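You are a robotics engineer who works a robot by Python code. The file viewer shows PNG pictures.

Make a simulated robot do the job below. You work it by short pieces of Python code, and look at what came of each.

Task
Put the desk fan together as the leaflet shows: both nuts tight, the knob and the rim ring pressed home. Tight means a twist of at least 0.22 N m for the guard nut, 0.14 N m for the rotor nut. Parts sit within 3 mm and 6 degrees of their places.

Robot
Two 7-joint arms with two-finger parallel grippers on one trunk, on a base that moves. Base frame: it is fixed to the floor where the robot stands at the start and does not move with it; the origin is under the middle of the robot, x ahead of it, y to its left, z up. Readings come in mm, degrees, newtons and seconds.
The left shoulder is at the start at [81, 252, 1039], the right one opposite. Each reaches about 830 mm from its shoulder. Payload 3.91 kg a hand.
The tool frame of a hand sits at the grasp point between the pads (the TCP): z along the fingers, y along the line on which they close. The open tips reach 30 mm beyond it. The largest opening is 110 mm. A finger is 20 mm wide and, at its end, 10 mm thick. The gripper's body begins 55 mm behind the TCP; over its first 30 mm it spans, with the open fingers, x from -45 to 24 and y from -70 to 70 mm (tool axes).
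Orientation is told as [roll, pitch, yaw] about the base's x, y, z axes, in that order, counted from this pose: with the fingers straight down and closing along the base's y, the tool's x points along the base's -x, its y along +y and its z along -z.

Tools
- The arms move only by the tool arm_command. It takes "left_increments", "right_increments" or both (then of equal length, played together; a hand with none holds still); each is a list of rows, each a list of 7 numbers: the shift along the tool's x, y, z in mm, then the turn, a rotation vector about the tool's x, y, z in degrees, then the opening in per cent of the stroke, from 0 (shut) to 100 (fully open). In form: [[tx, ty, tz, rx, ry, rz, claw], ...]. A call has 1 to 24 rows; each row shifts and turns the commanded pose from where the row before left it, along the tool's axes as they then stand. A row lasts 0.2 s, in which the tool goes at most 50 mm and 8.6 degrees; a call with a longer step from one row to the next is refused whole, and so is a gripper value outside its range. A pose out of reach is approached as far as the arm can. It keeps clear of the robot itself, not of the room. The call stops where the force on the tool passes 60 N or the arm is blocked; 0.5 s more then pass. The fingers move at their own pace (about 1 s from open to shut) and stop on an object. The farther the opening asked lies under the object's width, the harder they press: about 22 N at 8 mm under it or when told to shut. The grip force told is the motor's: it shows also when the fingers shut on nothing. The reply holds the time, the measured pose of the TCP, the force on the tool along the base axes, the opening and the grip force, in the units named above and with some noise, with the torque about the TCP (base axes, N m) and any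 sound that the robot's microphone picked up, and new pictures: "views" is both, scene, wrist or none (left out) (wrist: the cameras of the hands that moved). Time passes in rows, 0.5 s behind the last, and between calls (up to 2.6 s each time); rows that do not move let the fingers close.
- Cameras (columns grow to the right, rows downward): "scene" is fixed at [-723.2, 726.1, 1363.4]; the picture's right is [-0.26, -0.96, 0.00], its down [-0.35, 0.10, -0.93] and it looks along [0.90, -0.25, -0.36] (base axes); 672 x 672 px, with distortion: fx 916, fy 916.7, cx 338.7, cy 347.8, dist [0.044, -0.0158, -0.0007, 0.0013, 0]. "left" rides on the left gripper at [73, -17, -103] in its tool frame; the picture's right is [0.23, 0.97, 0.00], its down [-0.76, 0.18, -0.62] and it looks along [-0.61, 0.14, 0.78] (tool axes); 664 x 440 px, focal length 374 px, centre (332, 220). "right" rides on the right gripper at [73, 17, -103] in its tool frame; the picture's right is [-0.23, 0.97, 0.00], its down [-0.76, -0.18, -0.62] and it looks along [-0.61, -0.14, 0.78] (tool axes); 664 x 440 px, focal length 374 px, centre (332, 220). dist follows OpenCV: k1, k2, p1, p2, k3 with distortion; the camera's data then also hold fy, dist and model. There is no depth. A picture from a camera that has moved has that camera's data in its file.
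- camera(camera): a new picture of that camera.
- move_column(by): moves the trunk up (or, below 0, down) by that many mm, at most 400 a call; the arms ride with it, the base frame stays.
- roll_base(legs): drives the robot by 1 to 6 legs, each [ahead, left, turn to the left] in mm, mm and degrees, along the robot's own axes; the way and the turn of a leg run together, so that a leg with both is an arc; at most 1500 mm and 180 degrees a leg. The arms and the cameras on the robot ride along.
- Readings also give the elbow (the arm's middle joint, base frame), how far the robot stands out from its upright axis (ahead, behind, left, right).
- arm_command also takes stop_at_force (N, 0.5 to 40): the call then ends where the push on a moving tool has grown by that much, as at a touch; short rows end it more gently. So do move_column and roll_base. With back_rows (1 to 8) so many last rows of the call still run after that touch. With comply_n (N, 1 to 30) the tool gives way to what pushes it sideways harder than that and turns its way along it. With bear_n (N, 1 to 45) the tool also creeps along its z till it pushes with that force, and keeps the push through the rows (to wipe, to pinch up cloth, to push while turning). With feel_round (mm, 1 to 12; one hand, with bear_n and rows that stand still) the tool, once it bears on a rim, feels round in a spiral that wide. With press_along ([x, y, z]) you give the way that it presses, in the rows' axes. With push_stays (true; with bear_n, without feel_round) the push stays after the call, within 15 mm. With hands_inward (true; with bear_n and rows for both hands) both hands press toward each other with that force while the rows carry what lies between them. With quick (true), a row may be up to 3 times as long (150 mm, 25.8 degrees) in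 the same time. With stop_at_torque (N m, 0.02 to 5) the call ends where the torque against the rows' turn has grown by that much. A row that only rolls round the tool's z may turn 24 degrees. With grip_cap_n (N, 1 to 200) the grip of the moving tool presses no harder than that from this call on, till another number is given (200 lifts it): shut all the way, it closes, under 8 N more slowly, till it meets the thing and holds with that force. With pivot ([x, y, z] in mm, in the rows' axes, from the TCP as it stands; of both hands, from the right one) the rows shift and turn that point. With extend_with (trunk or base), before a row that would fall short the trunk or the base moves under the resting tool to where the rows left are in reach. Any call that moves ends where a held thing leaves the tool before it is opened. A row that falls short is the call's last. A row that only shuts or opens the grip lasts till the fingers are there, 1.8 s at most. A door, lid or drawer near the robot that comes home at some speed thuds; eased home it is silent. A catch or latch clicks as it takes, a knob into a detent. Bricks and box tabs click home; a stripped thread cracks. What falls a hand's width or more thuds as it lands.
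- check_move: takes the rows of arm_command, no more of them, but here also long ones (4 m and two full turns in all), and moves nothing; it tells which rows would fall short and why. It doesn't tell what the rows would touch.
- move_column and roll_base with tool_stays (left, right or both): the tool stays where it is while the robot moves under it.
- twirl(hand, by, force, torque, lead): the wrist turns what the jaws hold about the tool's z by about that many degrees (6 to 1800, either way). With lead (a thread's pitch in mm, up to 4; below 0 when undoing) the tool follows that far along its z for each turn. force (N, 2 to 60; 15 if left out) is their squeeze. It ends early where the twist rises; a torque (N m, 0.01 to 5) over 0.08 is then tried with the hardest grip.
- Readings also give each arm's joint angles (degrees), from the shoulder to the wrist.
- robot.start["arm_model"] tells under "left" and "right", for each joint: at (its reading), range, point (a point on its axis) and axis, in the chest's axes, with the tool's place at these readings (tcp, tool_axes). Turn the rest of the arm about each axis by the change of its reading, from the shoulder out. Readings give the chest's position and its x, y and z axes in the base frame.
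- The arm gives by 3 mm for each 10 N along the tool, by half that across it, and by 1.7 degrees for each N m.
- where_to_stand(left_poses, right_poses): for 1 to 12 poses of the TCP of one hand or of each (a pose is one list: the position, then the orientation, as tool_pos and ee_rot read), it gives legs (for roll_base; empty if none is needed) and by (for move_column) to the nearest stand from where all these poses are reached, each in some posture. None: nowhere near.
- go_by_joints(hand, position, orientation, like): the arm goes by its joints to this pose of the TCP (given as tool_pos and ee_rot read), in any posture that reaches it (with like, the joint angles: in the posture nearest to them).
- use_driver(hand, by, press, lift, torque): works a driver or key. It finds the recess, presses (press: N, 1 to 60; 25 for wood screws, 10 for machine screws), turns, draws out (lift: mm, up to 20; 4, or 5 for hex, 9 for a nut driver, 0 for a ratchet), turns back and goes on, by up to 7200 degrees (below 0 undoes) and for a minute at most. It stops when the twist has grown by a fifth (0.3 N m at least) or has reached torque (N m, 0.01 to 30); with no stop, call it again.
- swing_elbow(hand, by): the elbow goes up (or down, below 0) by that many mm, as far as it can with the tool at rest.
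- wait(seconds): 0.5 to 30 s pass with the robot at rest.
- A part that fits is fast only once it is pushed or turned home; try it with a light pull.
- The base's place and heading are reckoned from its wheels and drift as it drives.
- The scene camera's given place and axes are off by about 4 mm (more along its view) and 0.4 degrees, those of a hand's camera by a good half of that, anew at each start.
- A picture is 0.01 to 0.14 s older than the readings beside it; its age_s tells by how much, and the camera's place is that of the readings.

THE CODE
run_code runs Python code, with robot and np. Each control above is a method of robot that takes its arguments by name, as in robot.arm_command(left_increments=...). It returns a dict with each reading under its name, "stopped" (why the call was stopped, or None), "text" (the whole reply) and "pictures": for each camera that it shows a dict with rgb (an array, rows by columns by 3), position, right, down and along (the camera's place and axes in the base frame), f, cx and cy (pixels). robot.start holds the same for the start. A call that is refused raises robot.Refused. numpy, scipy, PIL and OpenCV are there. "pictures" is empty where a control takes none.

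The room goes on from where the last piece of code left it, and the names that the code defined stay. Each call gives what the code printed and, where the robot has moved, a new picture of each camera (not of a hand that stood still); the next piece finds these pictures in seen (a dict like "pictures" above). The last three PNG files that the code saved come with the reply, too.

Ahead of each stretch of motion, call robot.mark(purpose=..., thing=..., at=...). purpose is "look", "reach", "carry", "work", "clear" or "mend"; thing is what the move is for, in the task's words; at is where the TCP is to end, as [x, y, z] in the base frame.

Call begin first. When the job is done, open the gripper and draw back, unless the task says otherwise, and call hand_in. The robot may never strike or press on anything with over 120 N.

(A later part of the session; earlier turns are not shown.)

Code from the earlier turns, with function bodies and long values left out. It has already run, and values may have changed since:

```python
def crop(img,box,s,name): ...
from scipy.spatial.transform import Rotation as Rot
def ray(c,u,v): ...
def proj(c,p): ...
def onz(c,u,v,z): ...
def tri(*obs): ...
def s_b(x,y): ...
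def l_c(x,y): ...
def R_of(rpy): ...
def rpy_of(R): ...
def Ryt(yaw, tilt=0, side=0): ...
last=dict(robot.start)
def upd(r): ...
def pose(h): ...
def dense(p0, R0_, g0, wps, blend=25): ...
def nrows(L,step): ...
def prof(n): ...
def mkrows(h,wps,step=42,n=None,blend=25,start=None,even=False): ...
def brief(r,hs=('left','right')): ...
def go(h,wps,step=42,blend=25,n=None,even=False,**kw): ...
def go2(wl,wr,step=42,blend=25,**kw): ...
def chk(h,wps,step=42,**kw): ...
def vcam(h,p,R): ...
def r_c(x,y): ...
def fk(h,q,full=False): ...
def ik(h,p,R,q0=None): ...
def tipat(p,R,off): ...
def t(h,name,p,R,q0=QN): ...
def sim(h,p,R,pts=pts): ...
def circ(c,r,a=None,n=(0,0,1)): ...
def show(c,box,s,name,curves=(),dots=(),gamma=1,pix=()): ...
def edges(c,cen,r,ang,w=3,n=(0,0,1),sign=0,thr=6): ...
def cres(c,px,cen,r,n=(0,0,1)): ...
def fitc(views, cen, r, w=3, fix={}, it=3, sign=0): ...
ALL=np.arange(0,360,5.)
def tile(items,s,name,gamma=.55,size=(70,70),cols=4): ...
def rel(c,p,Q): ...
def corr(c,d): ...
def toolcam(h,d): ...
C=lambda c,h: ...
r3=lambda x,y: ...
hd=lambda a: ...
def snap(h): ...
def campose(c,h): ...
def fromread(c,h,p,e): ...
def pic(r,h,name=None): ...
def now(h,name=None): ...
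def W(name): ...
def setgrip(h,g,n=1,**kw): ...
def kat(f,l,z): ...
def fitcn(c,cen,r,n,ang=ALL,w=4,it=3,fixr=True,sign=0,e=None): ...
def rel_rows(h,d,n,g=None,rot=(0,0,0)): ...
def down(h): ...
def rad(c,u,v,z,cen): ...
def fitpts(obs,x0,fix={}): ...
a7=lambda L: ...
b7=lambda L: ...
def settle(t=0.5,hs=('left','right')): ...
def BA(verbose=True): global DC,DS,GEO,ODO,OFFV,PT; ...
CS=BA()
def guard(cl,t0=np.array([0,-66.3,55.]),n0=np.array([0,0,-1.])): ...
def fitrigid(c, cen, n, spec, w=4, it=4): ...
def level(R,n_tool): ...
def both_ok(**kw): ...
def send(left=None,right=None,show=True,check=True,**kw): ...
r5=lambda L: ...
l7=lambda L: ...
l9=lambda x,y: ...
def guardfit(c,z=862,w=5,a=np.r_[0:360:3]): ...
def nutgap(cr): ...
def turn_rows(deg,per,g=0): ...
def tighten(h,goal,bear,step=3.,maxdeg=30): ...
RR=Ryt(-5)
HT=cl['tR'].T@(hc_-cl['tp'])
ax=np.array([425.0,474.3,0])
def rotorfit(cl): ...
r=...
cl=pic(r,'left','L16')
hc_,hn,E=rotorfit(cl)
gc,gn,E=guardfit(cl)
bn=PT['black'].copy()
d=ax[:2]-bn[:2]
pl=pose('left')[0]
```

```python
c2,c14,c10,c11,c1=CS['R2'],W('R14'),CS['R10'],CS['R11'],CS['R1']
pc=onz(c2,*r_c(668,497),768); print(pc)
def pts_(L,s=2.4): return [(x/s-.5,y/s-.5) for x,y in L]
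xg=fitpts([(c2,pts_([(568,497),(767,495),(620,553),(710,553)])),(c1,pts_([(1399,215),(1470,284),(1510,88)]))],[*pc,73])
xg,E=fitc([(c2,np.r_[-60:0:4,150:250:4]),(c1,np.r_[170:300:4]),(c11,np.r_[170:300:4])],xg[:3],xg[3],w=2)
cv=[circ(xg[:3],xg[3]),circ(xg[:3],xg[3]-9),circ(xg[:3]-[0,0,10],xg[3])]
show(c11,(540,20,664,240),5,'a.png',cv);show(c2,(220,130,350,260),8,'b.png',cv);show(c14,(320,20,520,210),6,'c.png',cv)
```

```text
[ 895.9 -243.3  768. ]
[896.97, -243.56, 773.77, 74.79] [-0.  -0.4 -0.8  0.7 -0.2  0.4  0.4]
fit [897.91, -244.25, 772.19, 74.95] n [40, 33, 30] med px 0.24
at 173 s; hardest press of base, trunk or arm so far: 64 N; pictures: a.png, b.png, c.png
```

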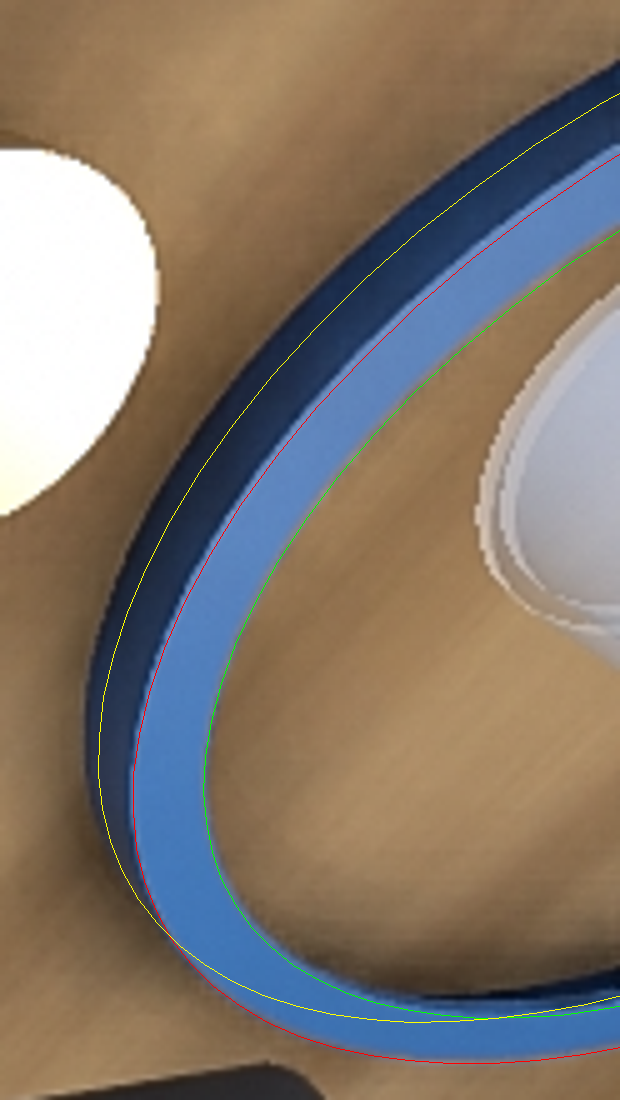

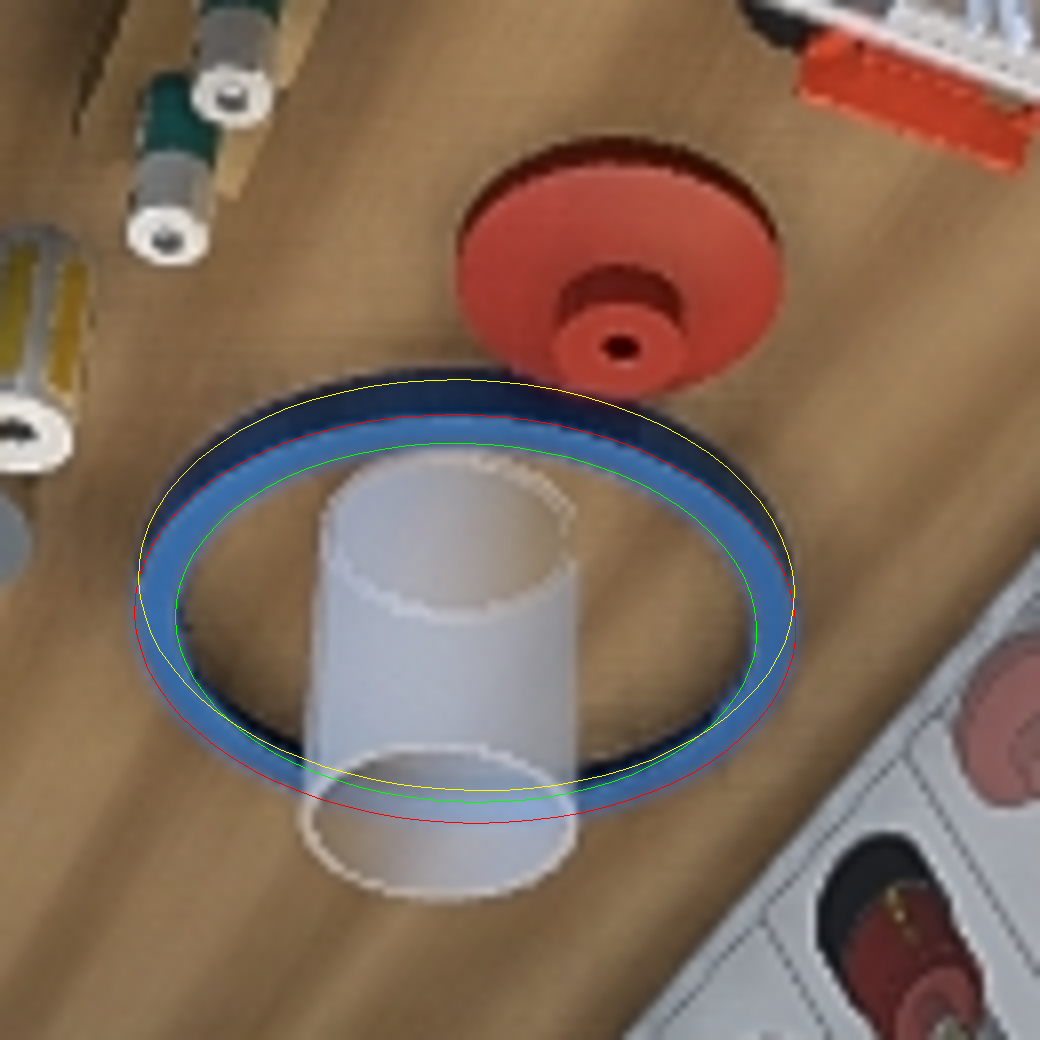

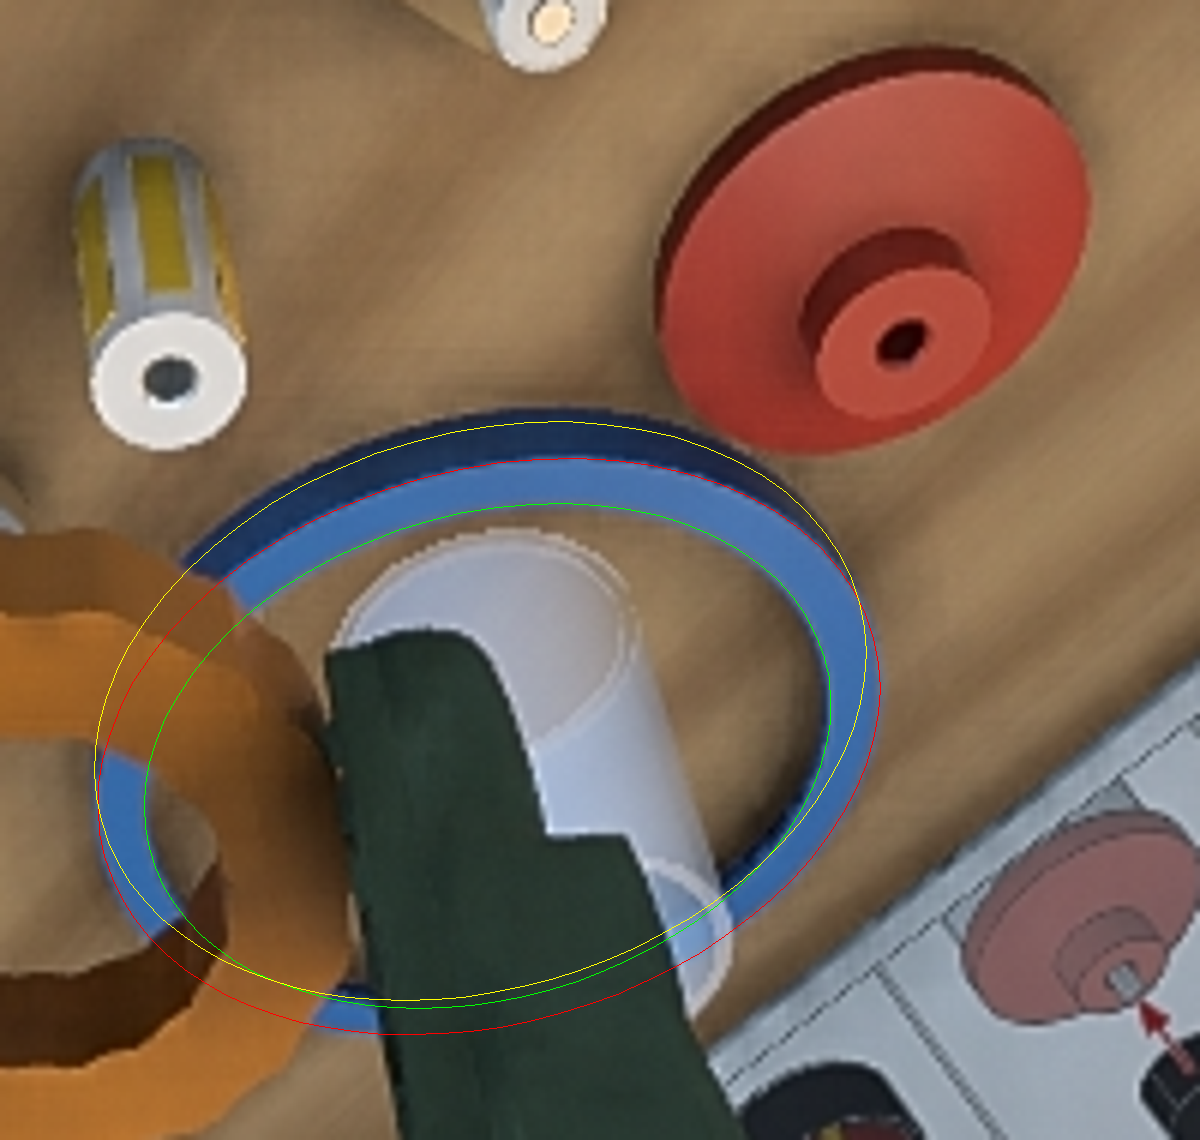

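```python
b8=lambda L:[(220+x/8-.5,130+y/8-.5) for x,y in L]; c6=lambda L:[(320+x/6-.5,20+y/6-.5) for x,y in L]; a5=lambda L:[(540+x/5-.5,20+y/5-.5) for x,y in L]; r6=lambda L:[(420+x/6-.5,y/6-.5) for x,y in L]
xt=fitpts([(c2,b8([(320,535),(450,449),(578,530),(460,620)])),(c14,c6([(515,528),(638,625),(345,625)])),(c11,a5([(477,510),(540,370),(580,632)])),(c1,r6([(1165,395),(1410,197),(1230,455)]))],[885,-235,760,29])
xtt=fitpts([(c2,b8([(303,820),(440,744),(578,822),(440,899)])),(c14,c6([(732,945),(660,860)])),(c1,r6([(1365,610),(1440,672)]))],[*xt[:2],840,xt[3]],{3:xt[3]})
red2=tri((c2,*b8([(620,347)])[0]),(c14,*c6([(902,341)])[0]),(c10,383,235.5)); print(red2)
print('leaflet',onz(c2,*r_c(712,627),760),onz(c2,*r_c(980,330),760),onz(c14,*c6([(1200,660)])[0],760))
print('tube off',xt[:2]-xg[:2])
for a in (100,120,140,160,180,200,220,240):
    p=xg[:3]+70.5*hd(a); q,e=ik('right',np.r_[p[:2],796],Ryt(a-90),[106,71,-105,64,98,-66,0]); print(a,p,'gap',np.linalg.norm((xg[:3]+66*hd(a))[:2]-xt[:2]).round(1)-xt[3].round(1),q,round(e,1))
```

```text
[880.49, -232.62, 758.7, 29.36] [-0.   0.3  0.4 -0.7 -0.2  0.1  0.6 -0.3 -0.5  0.1  1.  -0.3 -0.3]
[881.32, -232.87, 838.6, 29.36] [ 0.4  0.2  0.4  0.3  0.8 -0.1  0.8  0.3]
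(array([ 844.3, -145. ,  783.6]), [0.2, 0.6, 0.7])
leaflet [1069.4 -364.7  760. ] [922.4  19.  760. ] [ 969.8 -122.9  760. ]
tube off [-17.4  11.6]
100 [ 885.7 -174.8  772.2] gap 24.300000000000004 [ 104.6   56.5 -102.8   42.6  102.7  -69.7    2.3] 0.0
120 [ 862.7 -183.2  772.2] gap 18.700000000000003 [ 105.6   62.9 -103.5   53.9  100.1  -68.1  -12.6] 0.0
140 [ 843.9 -198.9  772.2] gap 15.800000000000004 [ 105.8   67.8 -103.8   60.5   98.5  -67.2  -30.8] 0.0
160 [ 831.7 -220.1  772.2] gap 16.5 [ 105.5   71.3 -103.6   63.2   98.1  -66.7  -51.7] 0.0
180 [ 827.4 -244.3  772.2] gap 20.6 [ 104.6   73.2 -103.1   62.    98.9  -66.6  -74.9] 0.0
200 [ 831.7 -268.4  772.2] gap 26.800000000000004 [ 103.1   73.  -101.9   57.1  100.7  -67.   -99.9] 0.0
220 [ 843.9 -289.6  772.2] gap 34.0 [ 100.8   70.2  -99.5   47.8  103.   -68.3 -126.7] 0.0
240 [ 862.7 -305.3  772.2] gap 41.1 [  98.1   63.4  -95.8   31.8  105.2  -71.2 -156. ] 0.0
at 173 s; hardest press of base, trunk or arm so far: 64 N; pictures: none, as the robot has not moved
```

```python
RBn=Ryt(112); o=-hd(112); RRg=Ryt(-53)
robot.mark(purpose="clear",thing="rotor",at=[430,465,965])
setgrip('left',42,show=False)
pl=pose('left')[0]
wl=[(pl+[0,0,34],RR,42),(np.r_[bn[:2],968]+30*o,Ryt(100),38),(np.r_[bn[:2],920]+28*o,RBn,38),(np.r_[bn[:2],835]+22*o,RBn,38)]
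wr=[([720,-20,1000],Ryt(-20,5),30),([812,-255,975],RRg,22)]
robot.mark(purpose="reach",thing="rotor nut",at=[*map(float,bn[:2]),793])
r=go2(wl,wr,step=46,blend=16,views='wrist')
cl=pic(r,'left','L17');cr=pic(r,'right','R25')
x,E=fitc([(cl,ALL)],bn,13.65,w=6,fix={3:13.65})
show(cl,(200,30,480,250),4.5,'a.png',[circ(x[:3],x[3]),circ(x[:3]-[0,0,12],x[3])],gamma=.7)
```

```text
t 178.7 stopped: None
  left pos [499.0, 348.6, 835.1] rot [0.2, -0.2, 111.6] F [0.4, -0.3, 0.6] T [0.01, -0.03, 0.0] w 42.0 gf 0.1 
     q [104.6, 17.7, -95.5, 100.9, 77.1, -83.6, 168.4] elbow [312.1, 589.0, 1065.0]
  right pos [810.6, -256.6, 970.2] rot [0.2, -0.1, -52.8] F [-0.5, -0.6, 0.2] T [0.03, 0.02, -0.04] w 24.4 gf 0.0 
     q [121.8, 82.6, -91.8, 73.6, 89.7, -93.2, 71.4] elbow [510.3, -326.8, 1142.0]
  >> left joints allow a turn about the tool's z of: [340.0, 0.0] | right joints allow a turn about the tool's z of: [100.0, -240.0] | hardest press of base, trunk or arm so far: 64 N | stops so far: 1
fit [491.41, 368.99, 772.38, 13.65] n [70] med px 0.26
at 179 s; hardest press of base, trunk or arm so far: 64 N; pictures: scene, right, left, a.png
```

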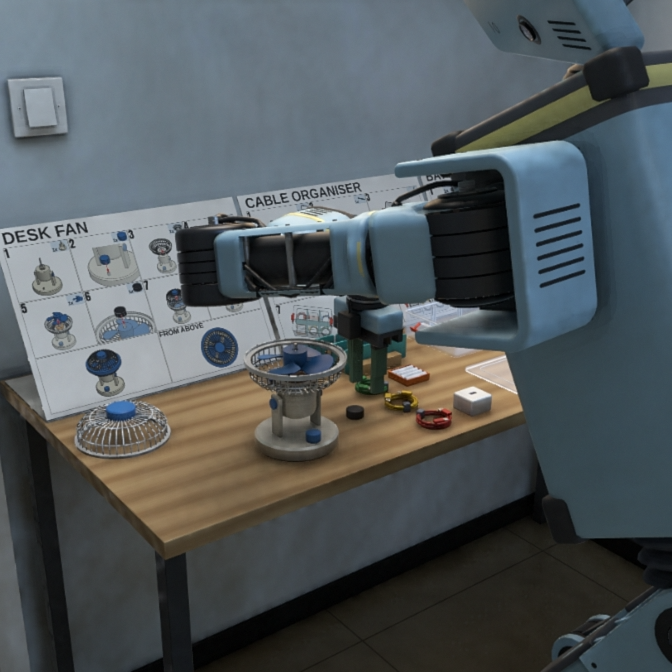

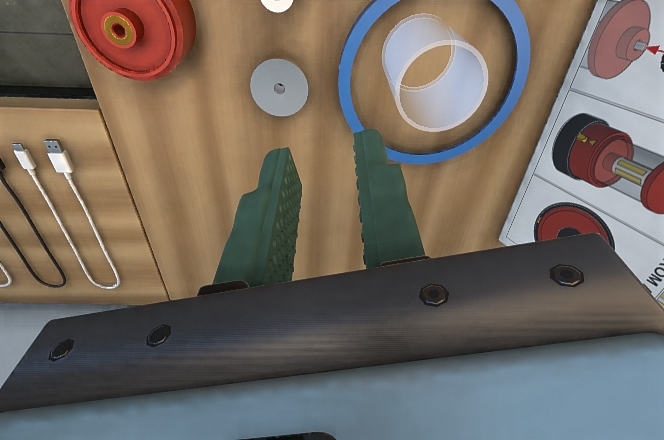

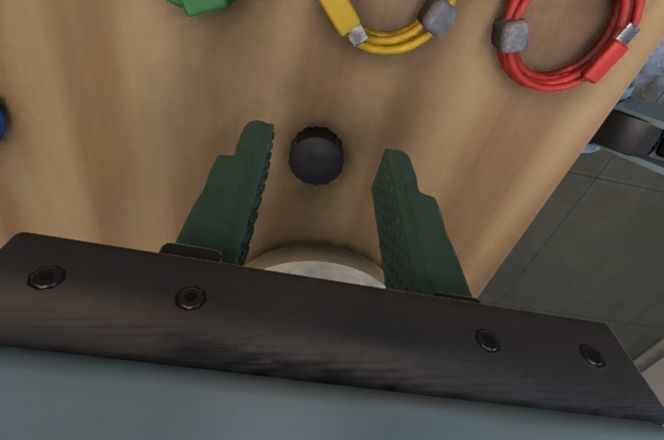

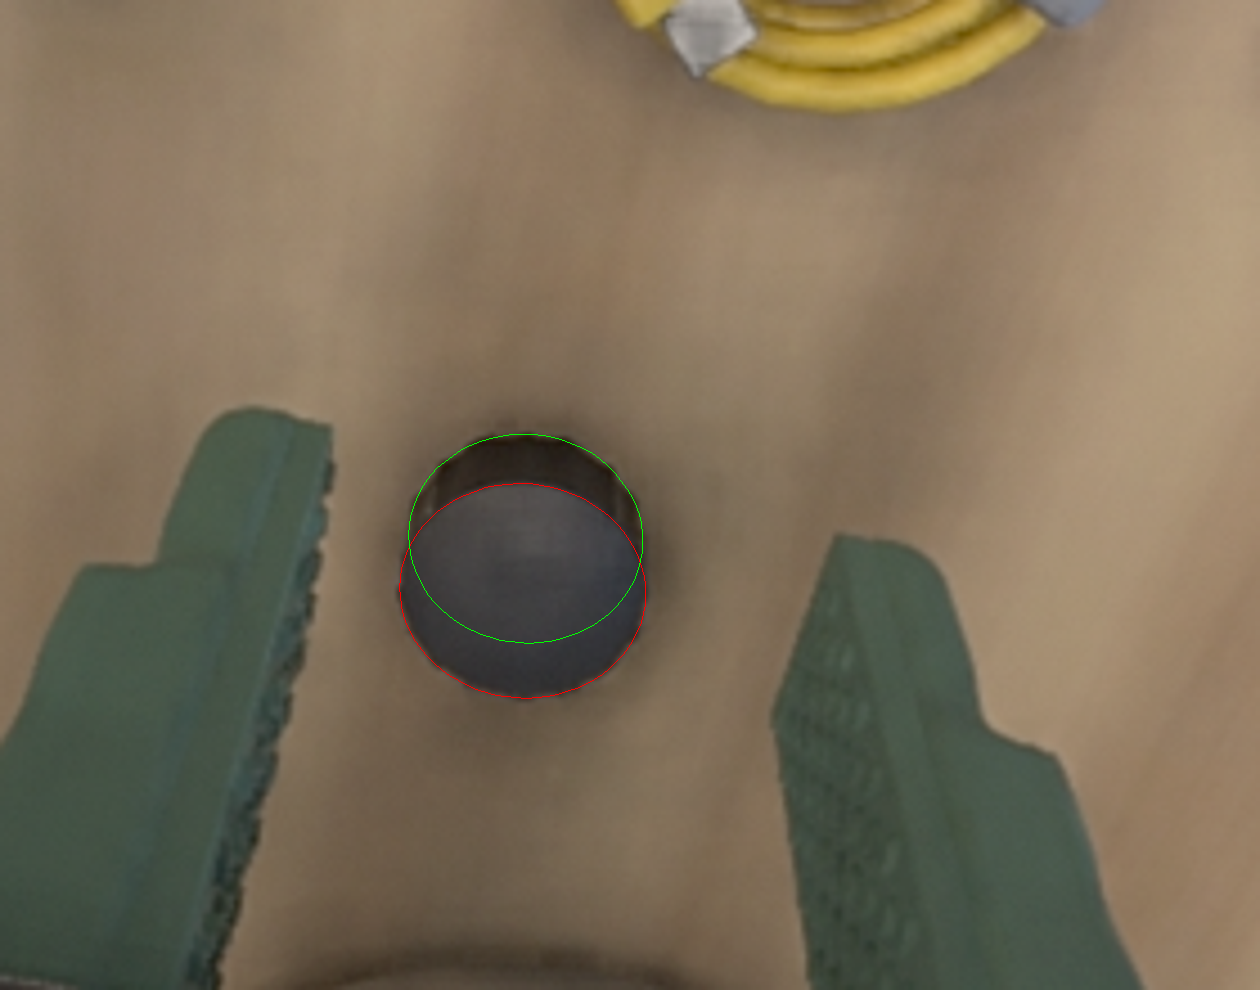

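```python
def scn():
    s=snap('scene'); c=corr(s,DS); c['cx']=s['cx']-.5;c['cy']=s['cy']-.5
    o=np.array([120,120,0]);Rz=Rot.from_euler('z',ODO[2],degrees=True).as_matrix()
    c.update(position=Rz@(c['position']-o)+o+[ODO[0],ODO[1],0],right=Rz@c['right'],down=Rz@c['down'],along=Rz@c['along']); return c
cs=scn(); P_=fk('left',last['left_joint angles'],True)[2]
show(cs,(190,190,430,440),5,'a.png',[np.array([P_[3],P_[4],P_[5],pose('left')[0]]),circ(ax+[0,0,894.5],71.5)],[ax+[0,0,913]],gamma=.8)
print(P_[4],P_[5])
```

```text
[ 386.1  521.9 1049.8] [ 499.7  348.3 1025.4]
at 179 s; hardest press of base, trunk or arm so far: 64 N; pictures: a.png
```

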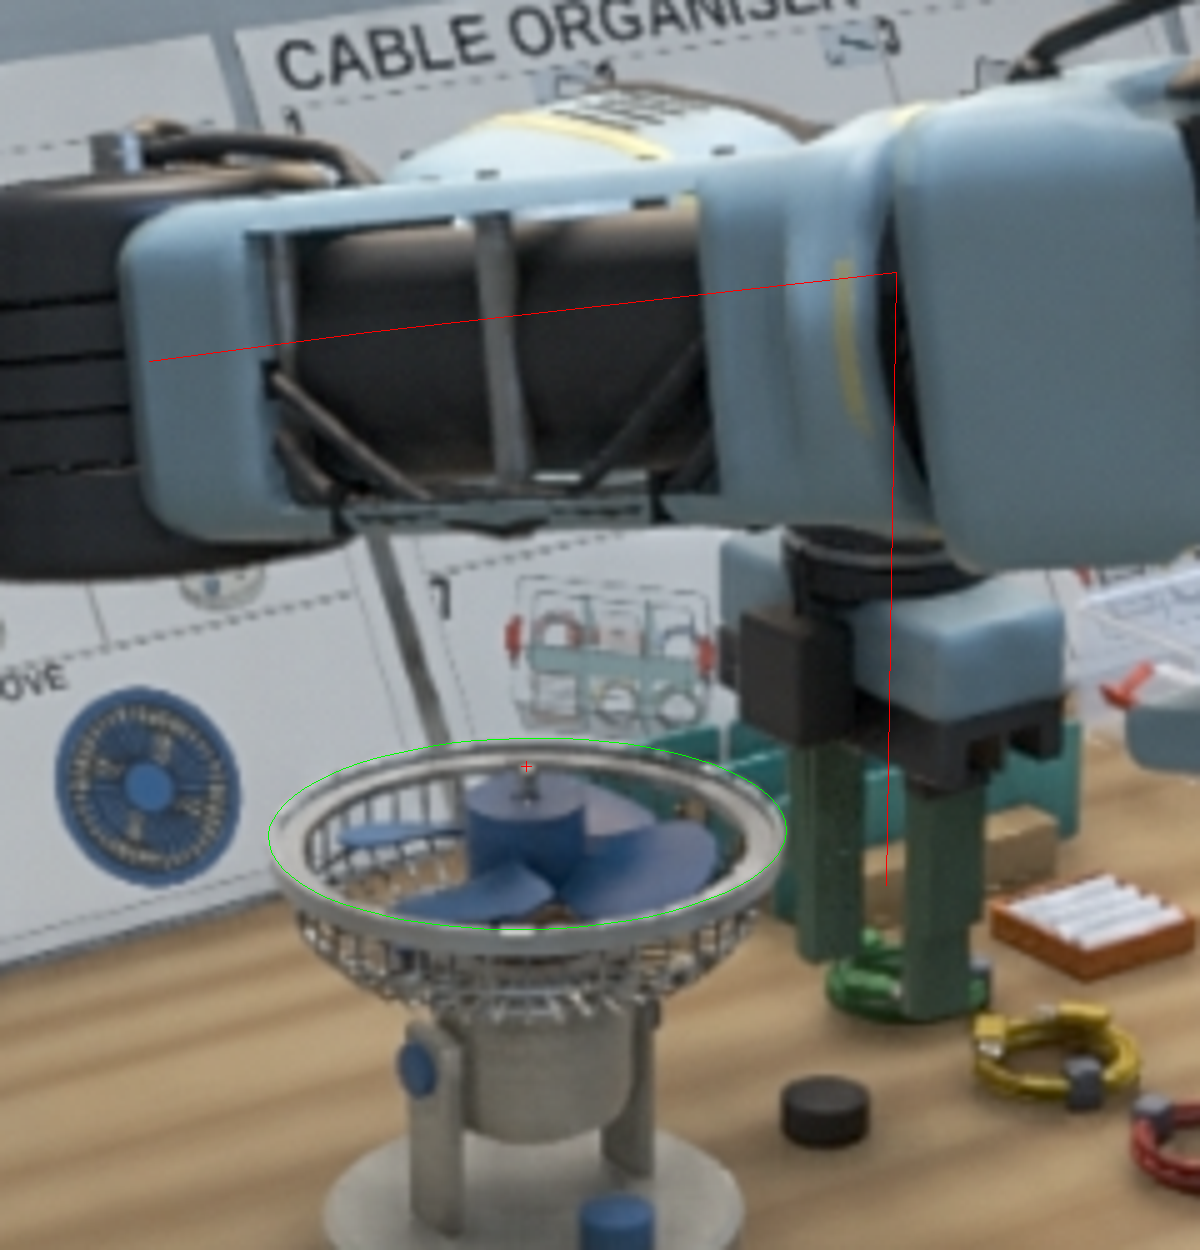

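```python
bg=np.r_[x[:2],x[2]+21.2]
r=go('left',[(bg+12*o+[0,0,5],RBn,38),(bg,RBn,38)],step=12,blend=8,stop_at_force=5,views='wrist')
cl=pic(r,'left','L18')
x,E=fitc([(cl,ALL)],x[:3],13.65,w=6,fix={3:13.65}); tl=cl['tR'].T@(x[:3]-cl['tp']); print('tool',tl)
show(cl,(230,80,430,240),6,'a.png',[circ(x[:3],x[3]),circ(x[:3]-[0,0,12],x[3])],gamma=.6)
crop(snap('scene')['rgb'],(230,260,410,470),5,'b.png')
```

```text
t 181.2 stopped: None
  left pos [491.9, 369.3, 794.6] rot [0.0, 0.1, 112.0] F [0.8, 0.0, 0.0] T [-0.01, -0.01, 0.02] w 42.0 gf 0.0 
     q [101.8, 20.3, -98.4, 100.0, 73.4, -79.2, 166.7] elbow [291.1, 597.1, 1051.3]
  >> left joints allow a turn about the tool's z of: [340.0, -30.0] | hardest press of base, trunk or arm so far: 64 N | stops so far: 1
fit [490.67, 369.8, 771.72, 13.65] n [65] med px 0.36
tool [-1.   1.  22.9]
at 181 s; hardest press of base, trunk or arm so far: 64 N; pictures: scene, left, a.png, b.png
```

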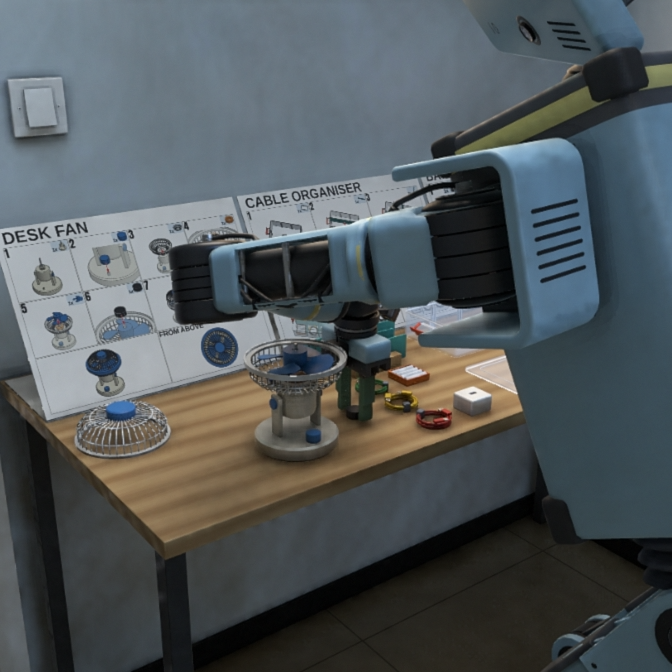

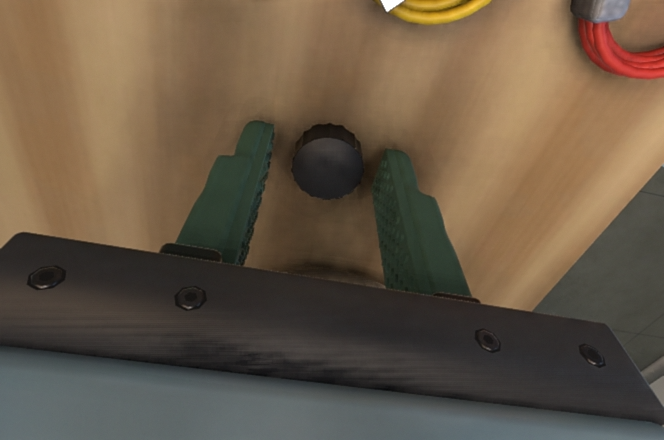

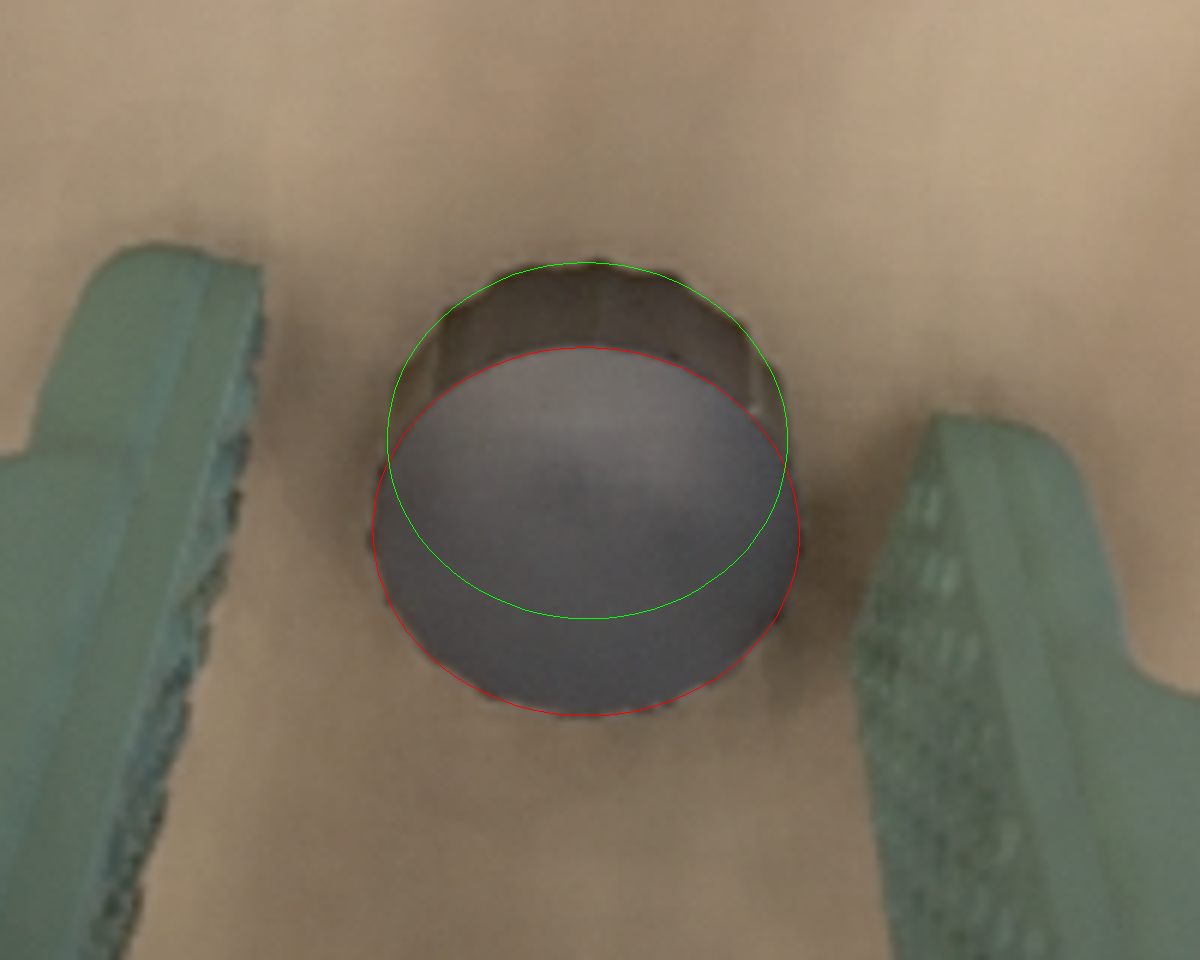

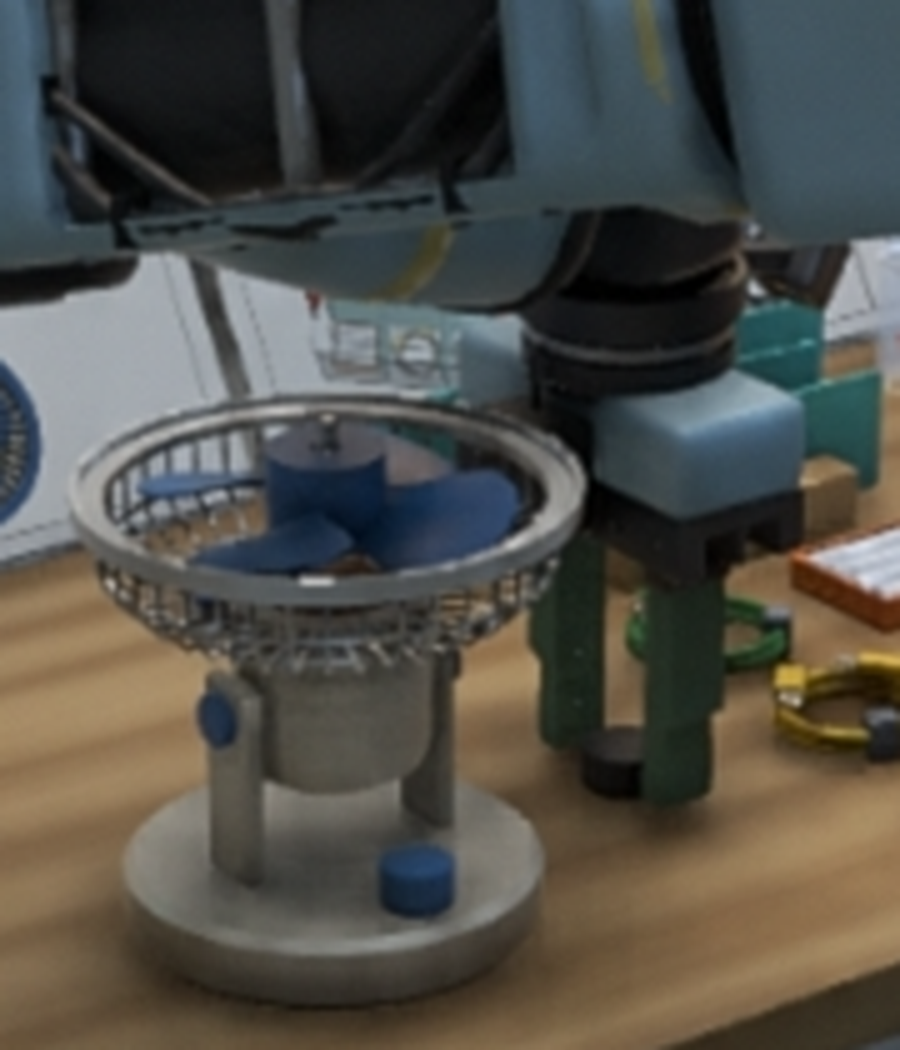

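```python
r=send(left=[[-.9,.8,1.3,0,0,0,38.],[0,0,0,0,0,0,38.],[0,0,0,0,0,0,0.]],views='wrist')
cl=pic(r,'left','L19')
x,E=fitc([(cl,ALL)],x[:3],13.65,w=6,fix={3:13.65}); NT=cl['tR'].T@(x[:3]-cl['tp']); print('tool',NT)
show(cl,(230,80,430,240),6,'a.png',[circ(x[:3],x[3]),circ(x[:3]-[0,0,12],x[3])],gamma=.6)
pl=pose('left')[0]
wl=[(pl+7*o+[0,0,10],RBn),(pl+12*o+[0,0,70],RBn),(pl+4*o+[0,0,160],RBn),(ax+[20,-30,968],RBn),(ax+[0,0,958],RBn)]
chk('left',wl,step=32,blend=14)
```

```text
t 182.3 stopped: None
  left pos [491.3, 369.4, 792.2] rot [-0.1, 0.1, 112.0] F [0.7, 0.7, -0.6] T [-0.01, 0.0, 0.01] w 26.9 gf 22.0 
     q [101.5, 20.4, -98.6, 100.1, 73.1, -79.1, 166.8] elbow [292.6, 601.8, 1048.8]
  >> left joints allow a turn about the tool's z of: [340.0, -30.0] | hardest press of base, trunk or arm so far: 64 N | stops so far: 1
fit [491.25, 369.63, 771.58, 13.65] n [70] med px 0.32
tool [-0.3  0.  20.6]
12 rows: every row is in reach
at 182 s; hardest press of base, trunk or arm so far: 64 N; pictures: scene, left, a.png
```

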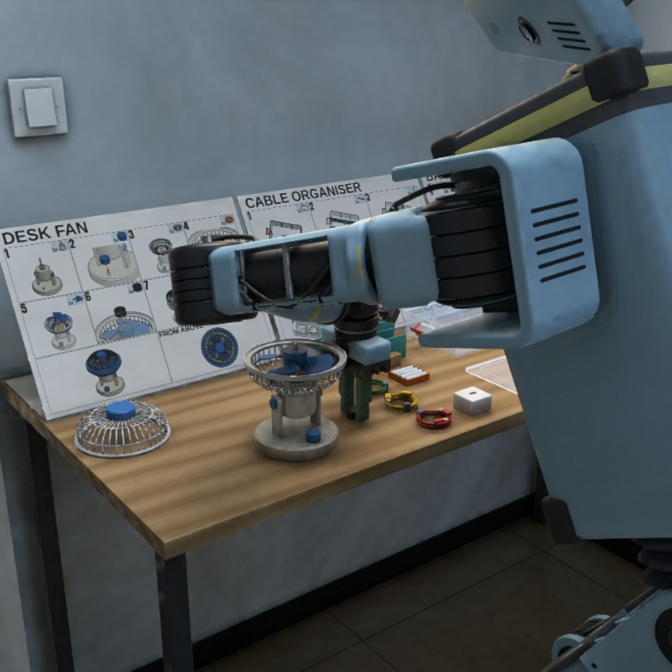

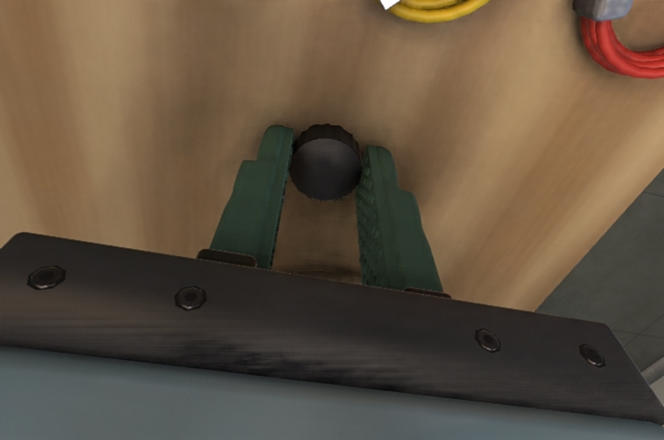

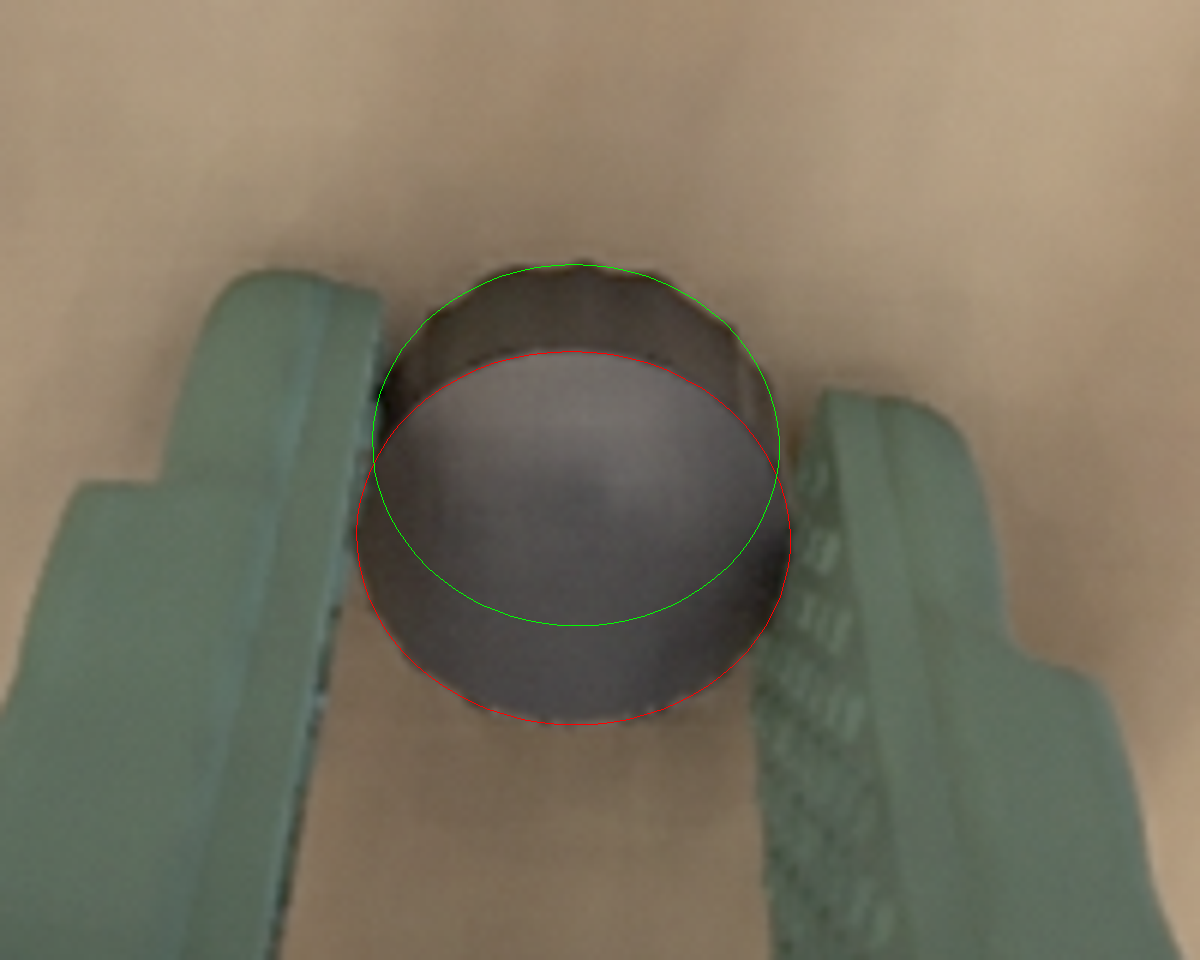

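```python
wl=[(pl+[0,0,5],RBn),(pl+9*o+[0,0,22],RBn),(pl+12*o+[0,0,70],RBn),(pl+4*o+[0,0,165],RBn),(ax+[18,-28,980],RBn),(ax+[0,0,976],RBn)]
robot.mark(purpose="carry",thing="rotor nut",at=[425,474.3,942])
r=go('left',wl,step=28,blend=10,views='wrist')
cl=pic(r,'left','L20')
def capfit(cl):
    nc,nn_,E=fitrigid(cl,cl['tp']+cl['tR']@NT,(0,0,1),[(13.65,0,ALL,0)],w=3); gc,gn,E=guardfit(cl)
    print('nut top over plate',nc[2]-gc[2])
    show(cl,(250,70,410,220),7,'a.png',[circ(nc,13.65,n=nn_),circ(nc-12*nn_,13.65,n=nn_),circ(gc+[0,0,43],16.95),circ(gc+[0,0,51],2.5)],gamma=.6)
    crop(snap('scene')['rgb'],(230,290,380,470),6,'b.png'); return nc,gc,gn
nc,gc,gn=capfit(cl)
```

```text
t 185.6 stopped: None
  left pos [423.6, 474.5, 972.9] rot [-0.1, 0.1, 112.0] F [-0.5, -0.6, 0.6] T [0.01, 0.04, 0.03] w 27.0 gf 21.8 
     q [116.2, 43.6, -84.5, 119.1, 92.1, -94.5, 159.9] elbow [192.3, 679.7, 1139.9]
  >> left joints allow a turn about the tool's z of: [330.0, -10.0] | hardest press of base, trunk or arm so far: 64 N | stops so far: 1
cen [423.58, 474.55, 952.64] n [0.009, 0.018, 1.0] tilt 1.2 med 0.23 [68]
   in tool [-0.09, 0.04, 20.26] [-0.012, -0.017, -1.0]
cen [424.95, 474.96, 859.13] n [0.004, 0.002, 1.0] tilt 0.3 med 0.14 [71, 74]
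   in tool [-0.12, -1.23, 113.78] [0.001, -0.007, -1.0]
nut top over plate 93.51698864056527
at 186 s; hardest press of base, trunk or arm so far: 64 N; pictures: scene, left, a.png, b.png
```

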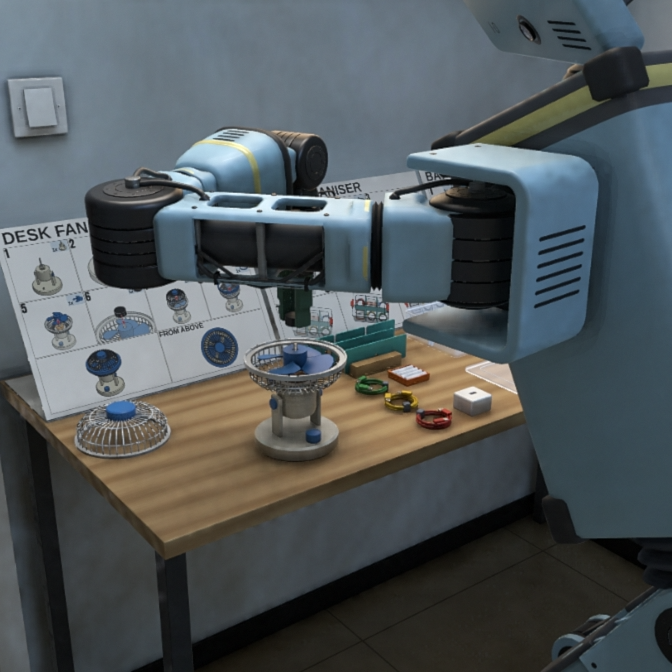

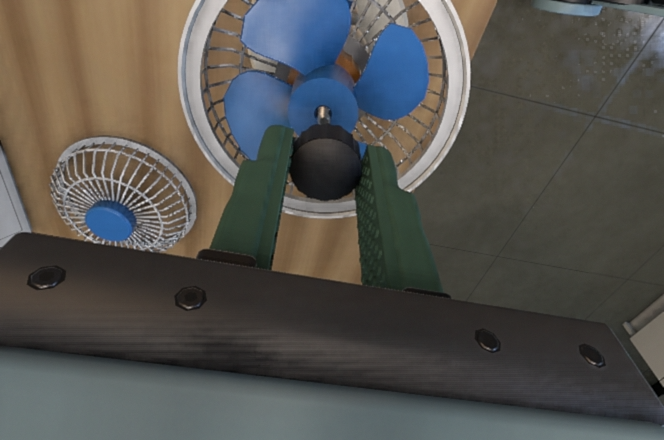

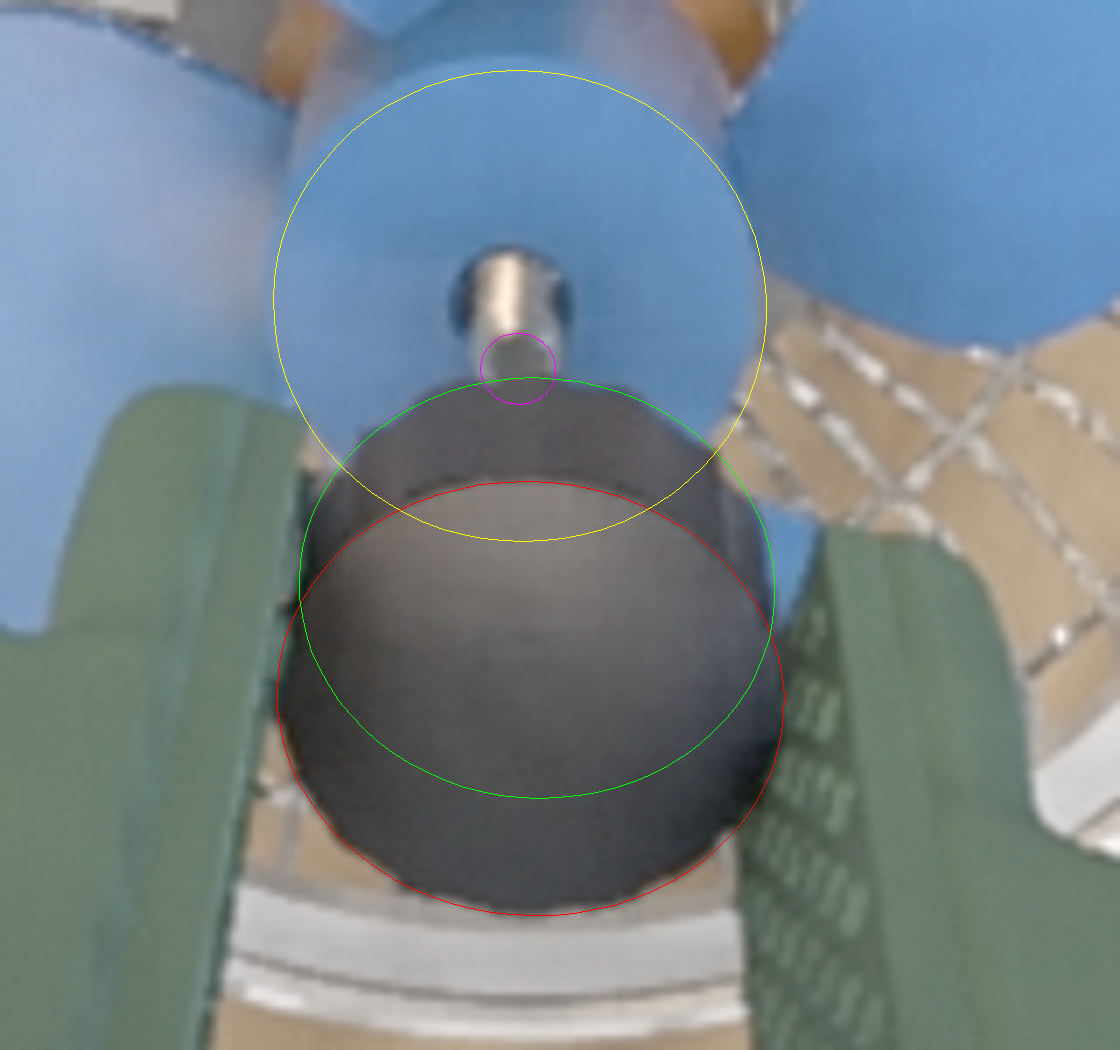

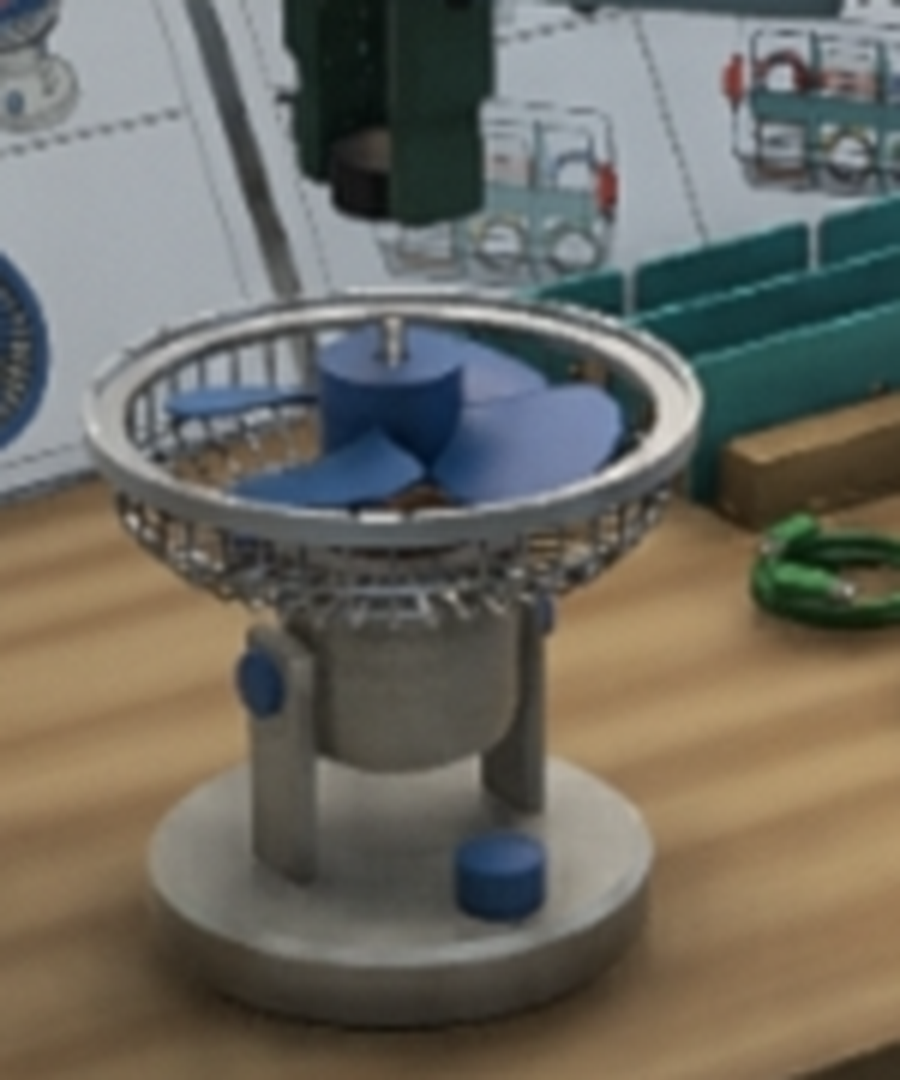

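```python
r=go('left',[(pose('left')[0]+[1.35,.3,-27],pose('left')[1])],step=11,views='wrist')
cl=pic(r,'left','L21'); nc,gc,gn=capfit(cl)
```

```text
t 186.8 stopped: None
  left pos [426.2, 473.6, 947.4] rot [-0.1, 0.0, 112.0] F [-0.2, 0.4, -0.3] T [-0.02, 0.01, -0.02] w 27.0 gf 22.3 
     q [114.3, 43.3, -87.2, 118.8, 88.9, -91.8, 159.8] elbow [197.0, 676.1, 1126.3]
  >> left joints allow a turn about the tool's z of: [330.0, -10.0] | hardest press of base, trunk or arm so far: 64 N | stops so far: 1
cen [426.21, 473.56, 927.34] n [0.01, 0.02, 1.0] tilt 1.3 med 0.22 [66]
   in tool [0.04, 0.05, 20.06] [-0.015, -0.019, -1.0]
cen [425.12, 475.06, 859.86] n [0.006, 0.0, 1.0] tilt 0.4 med 0.15 [72, 79]
   in tool [-1.76, 0.61, 87.54] [0.002, -0.008, -1.0]
nut top over plate 67.47601518857277
at 187 s; hardest press of base, trunk or arm so far: 64 N; pictures: scene, left, a.png, b.png
```

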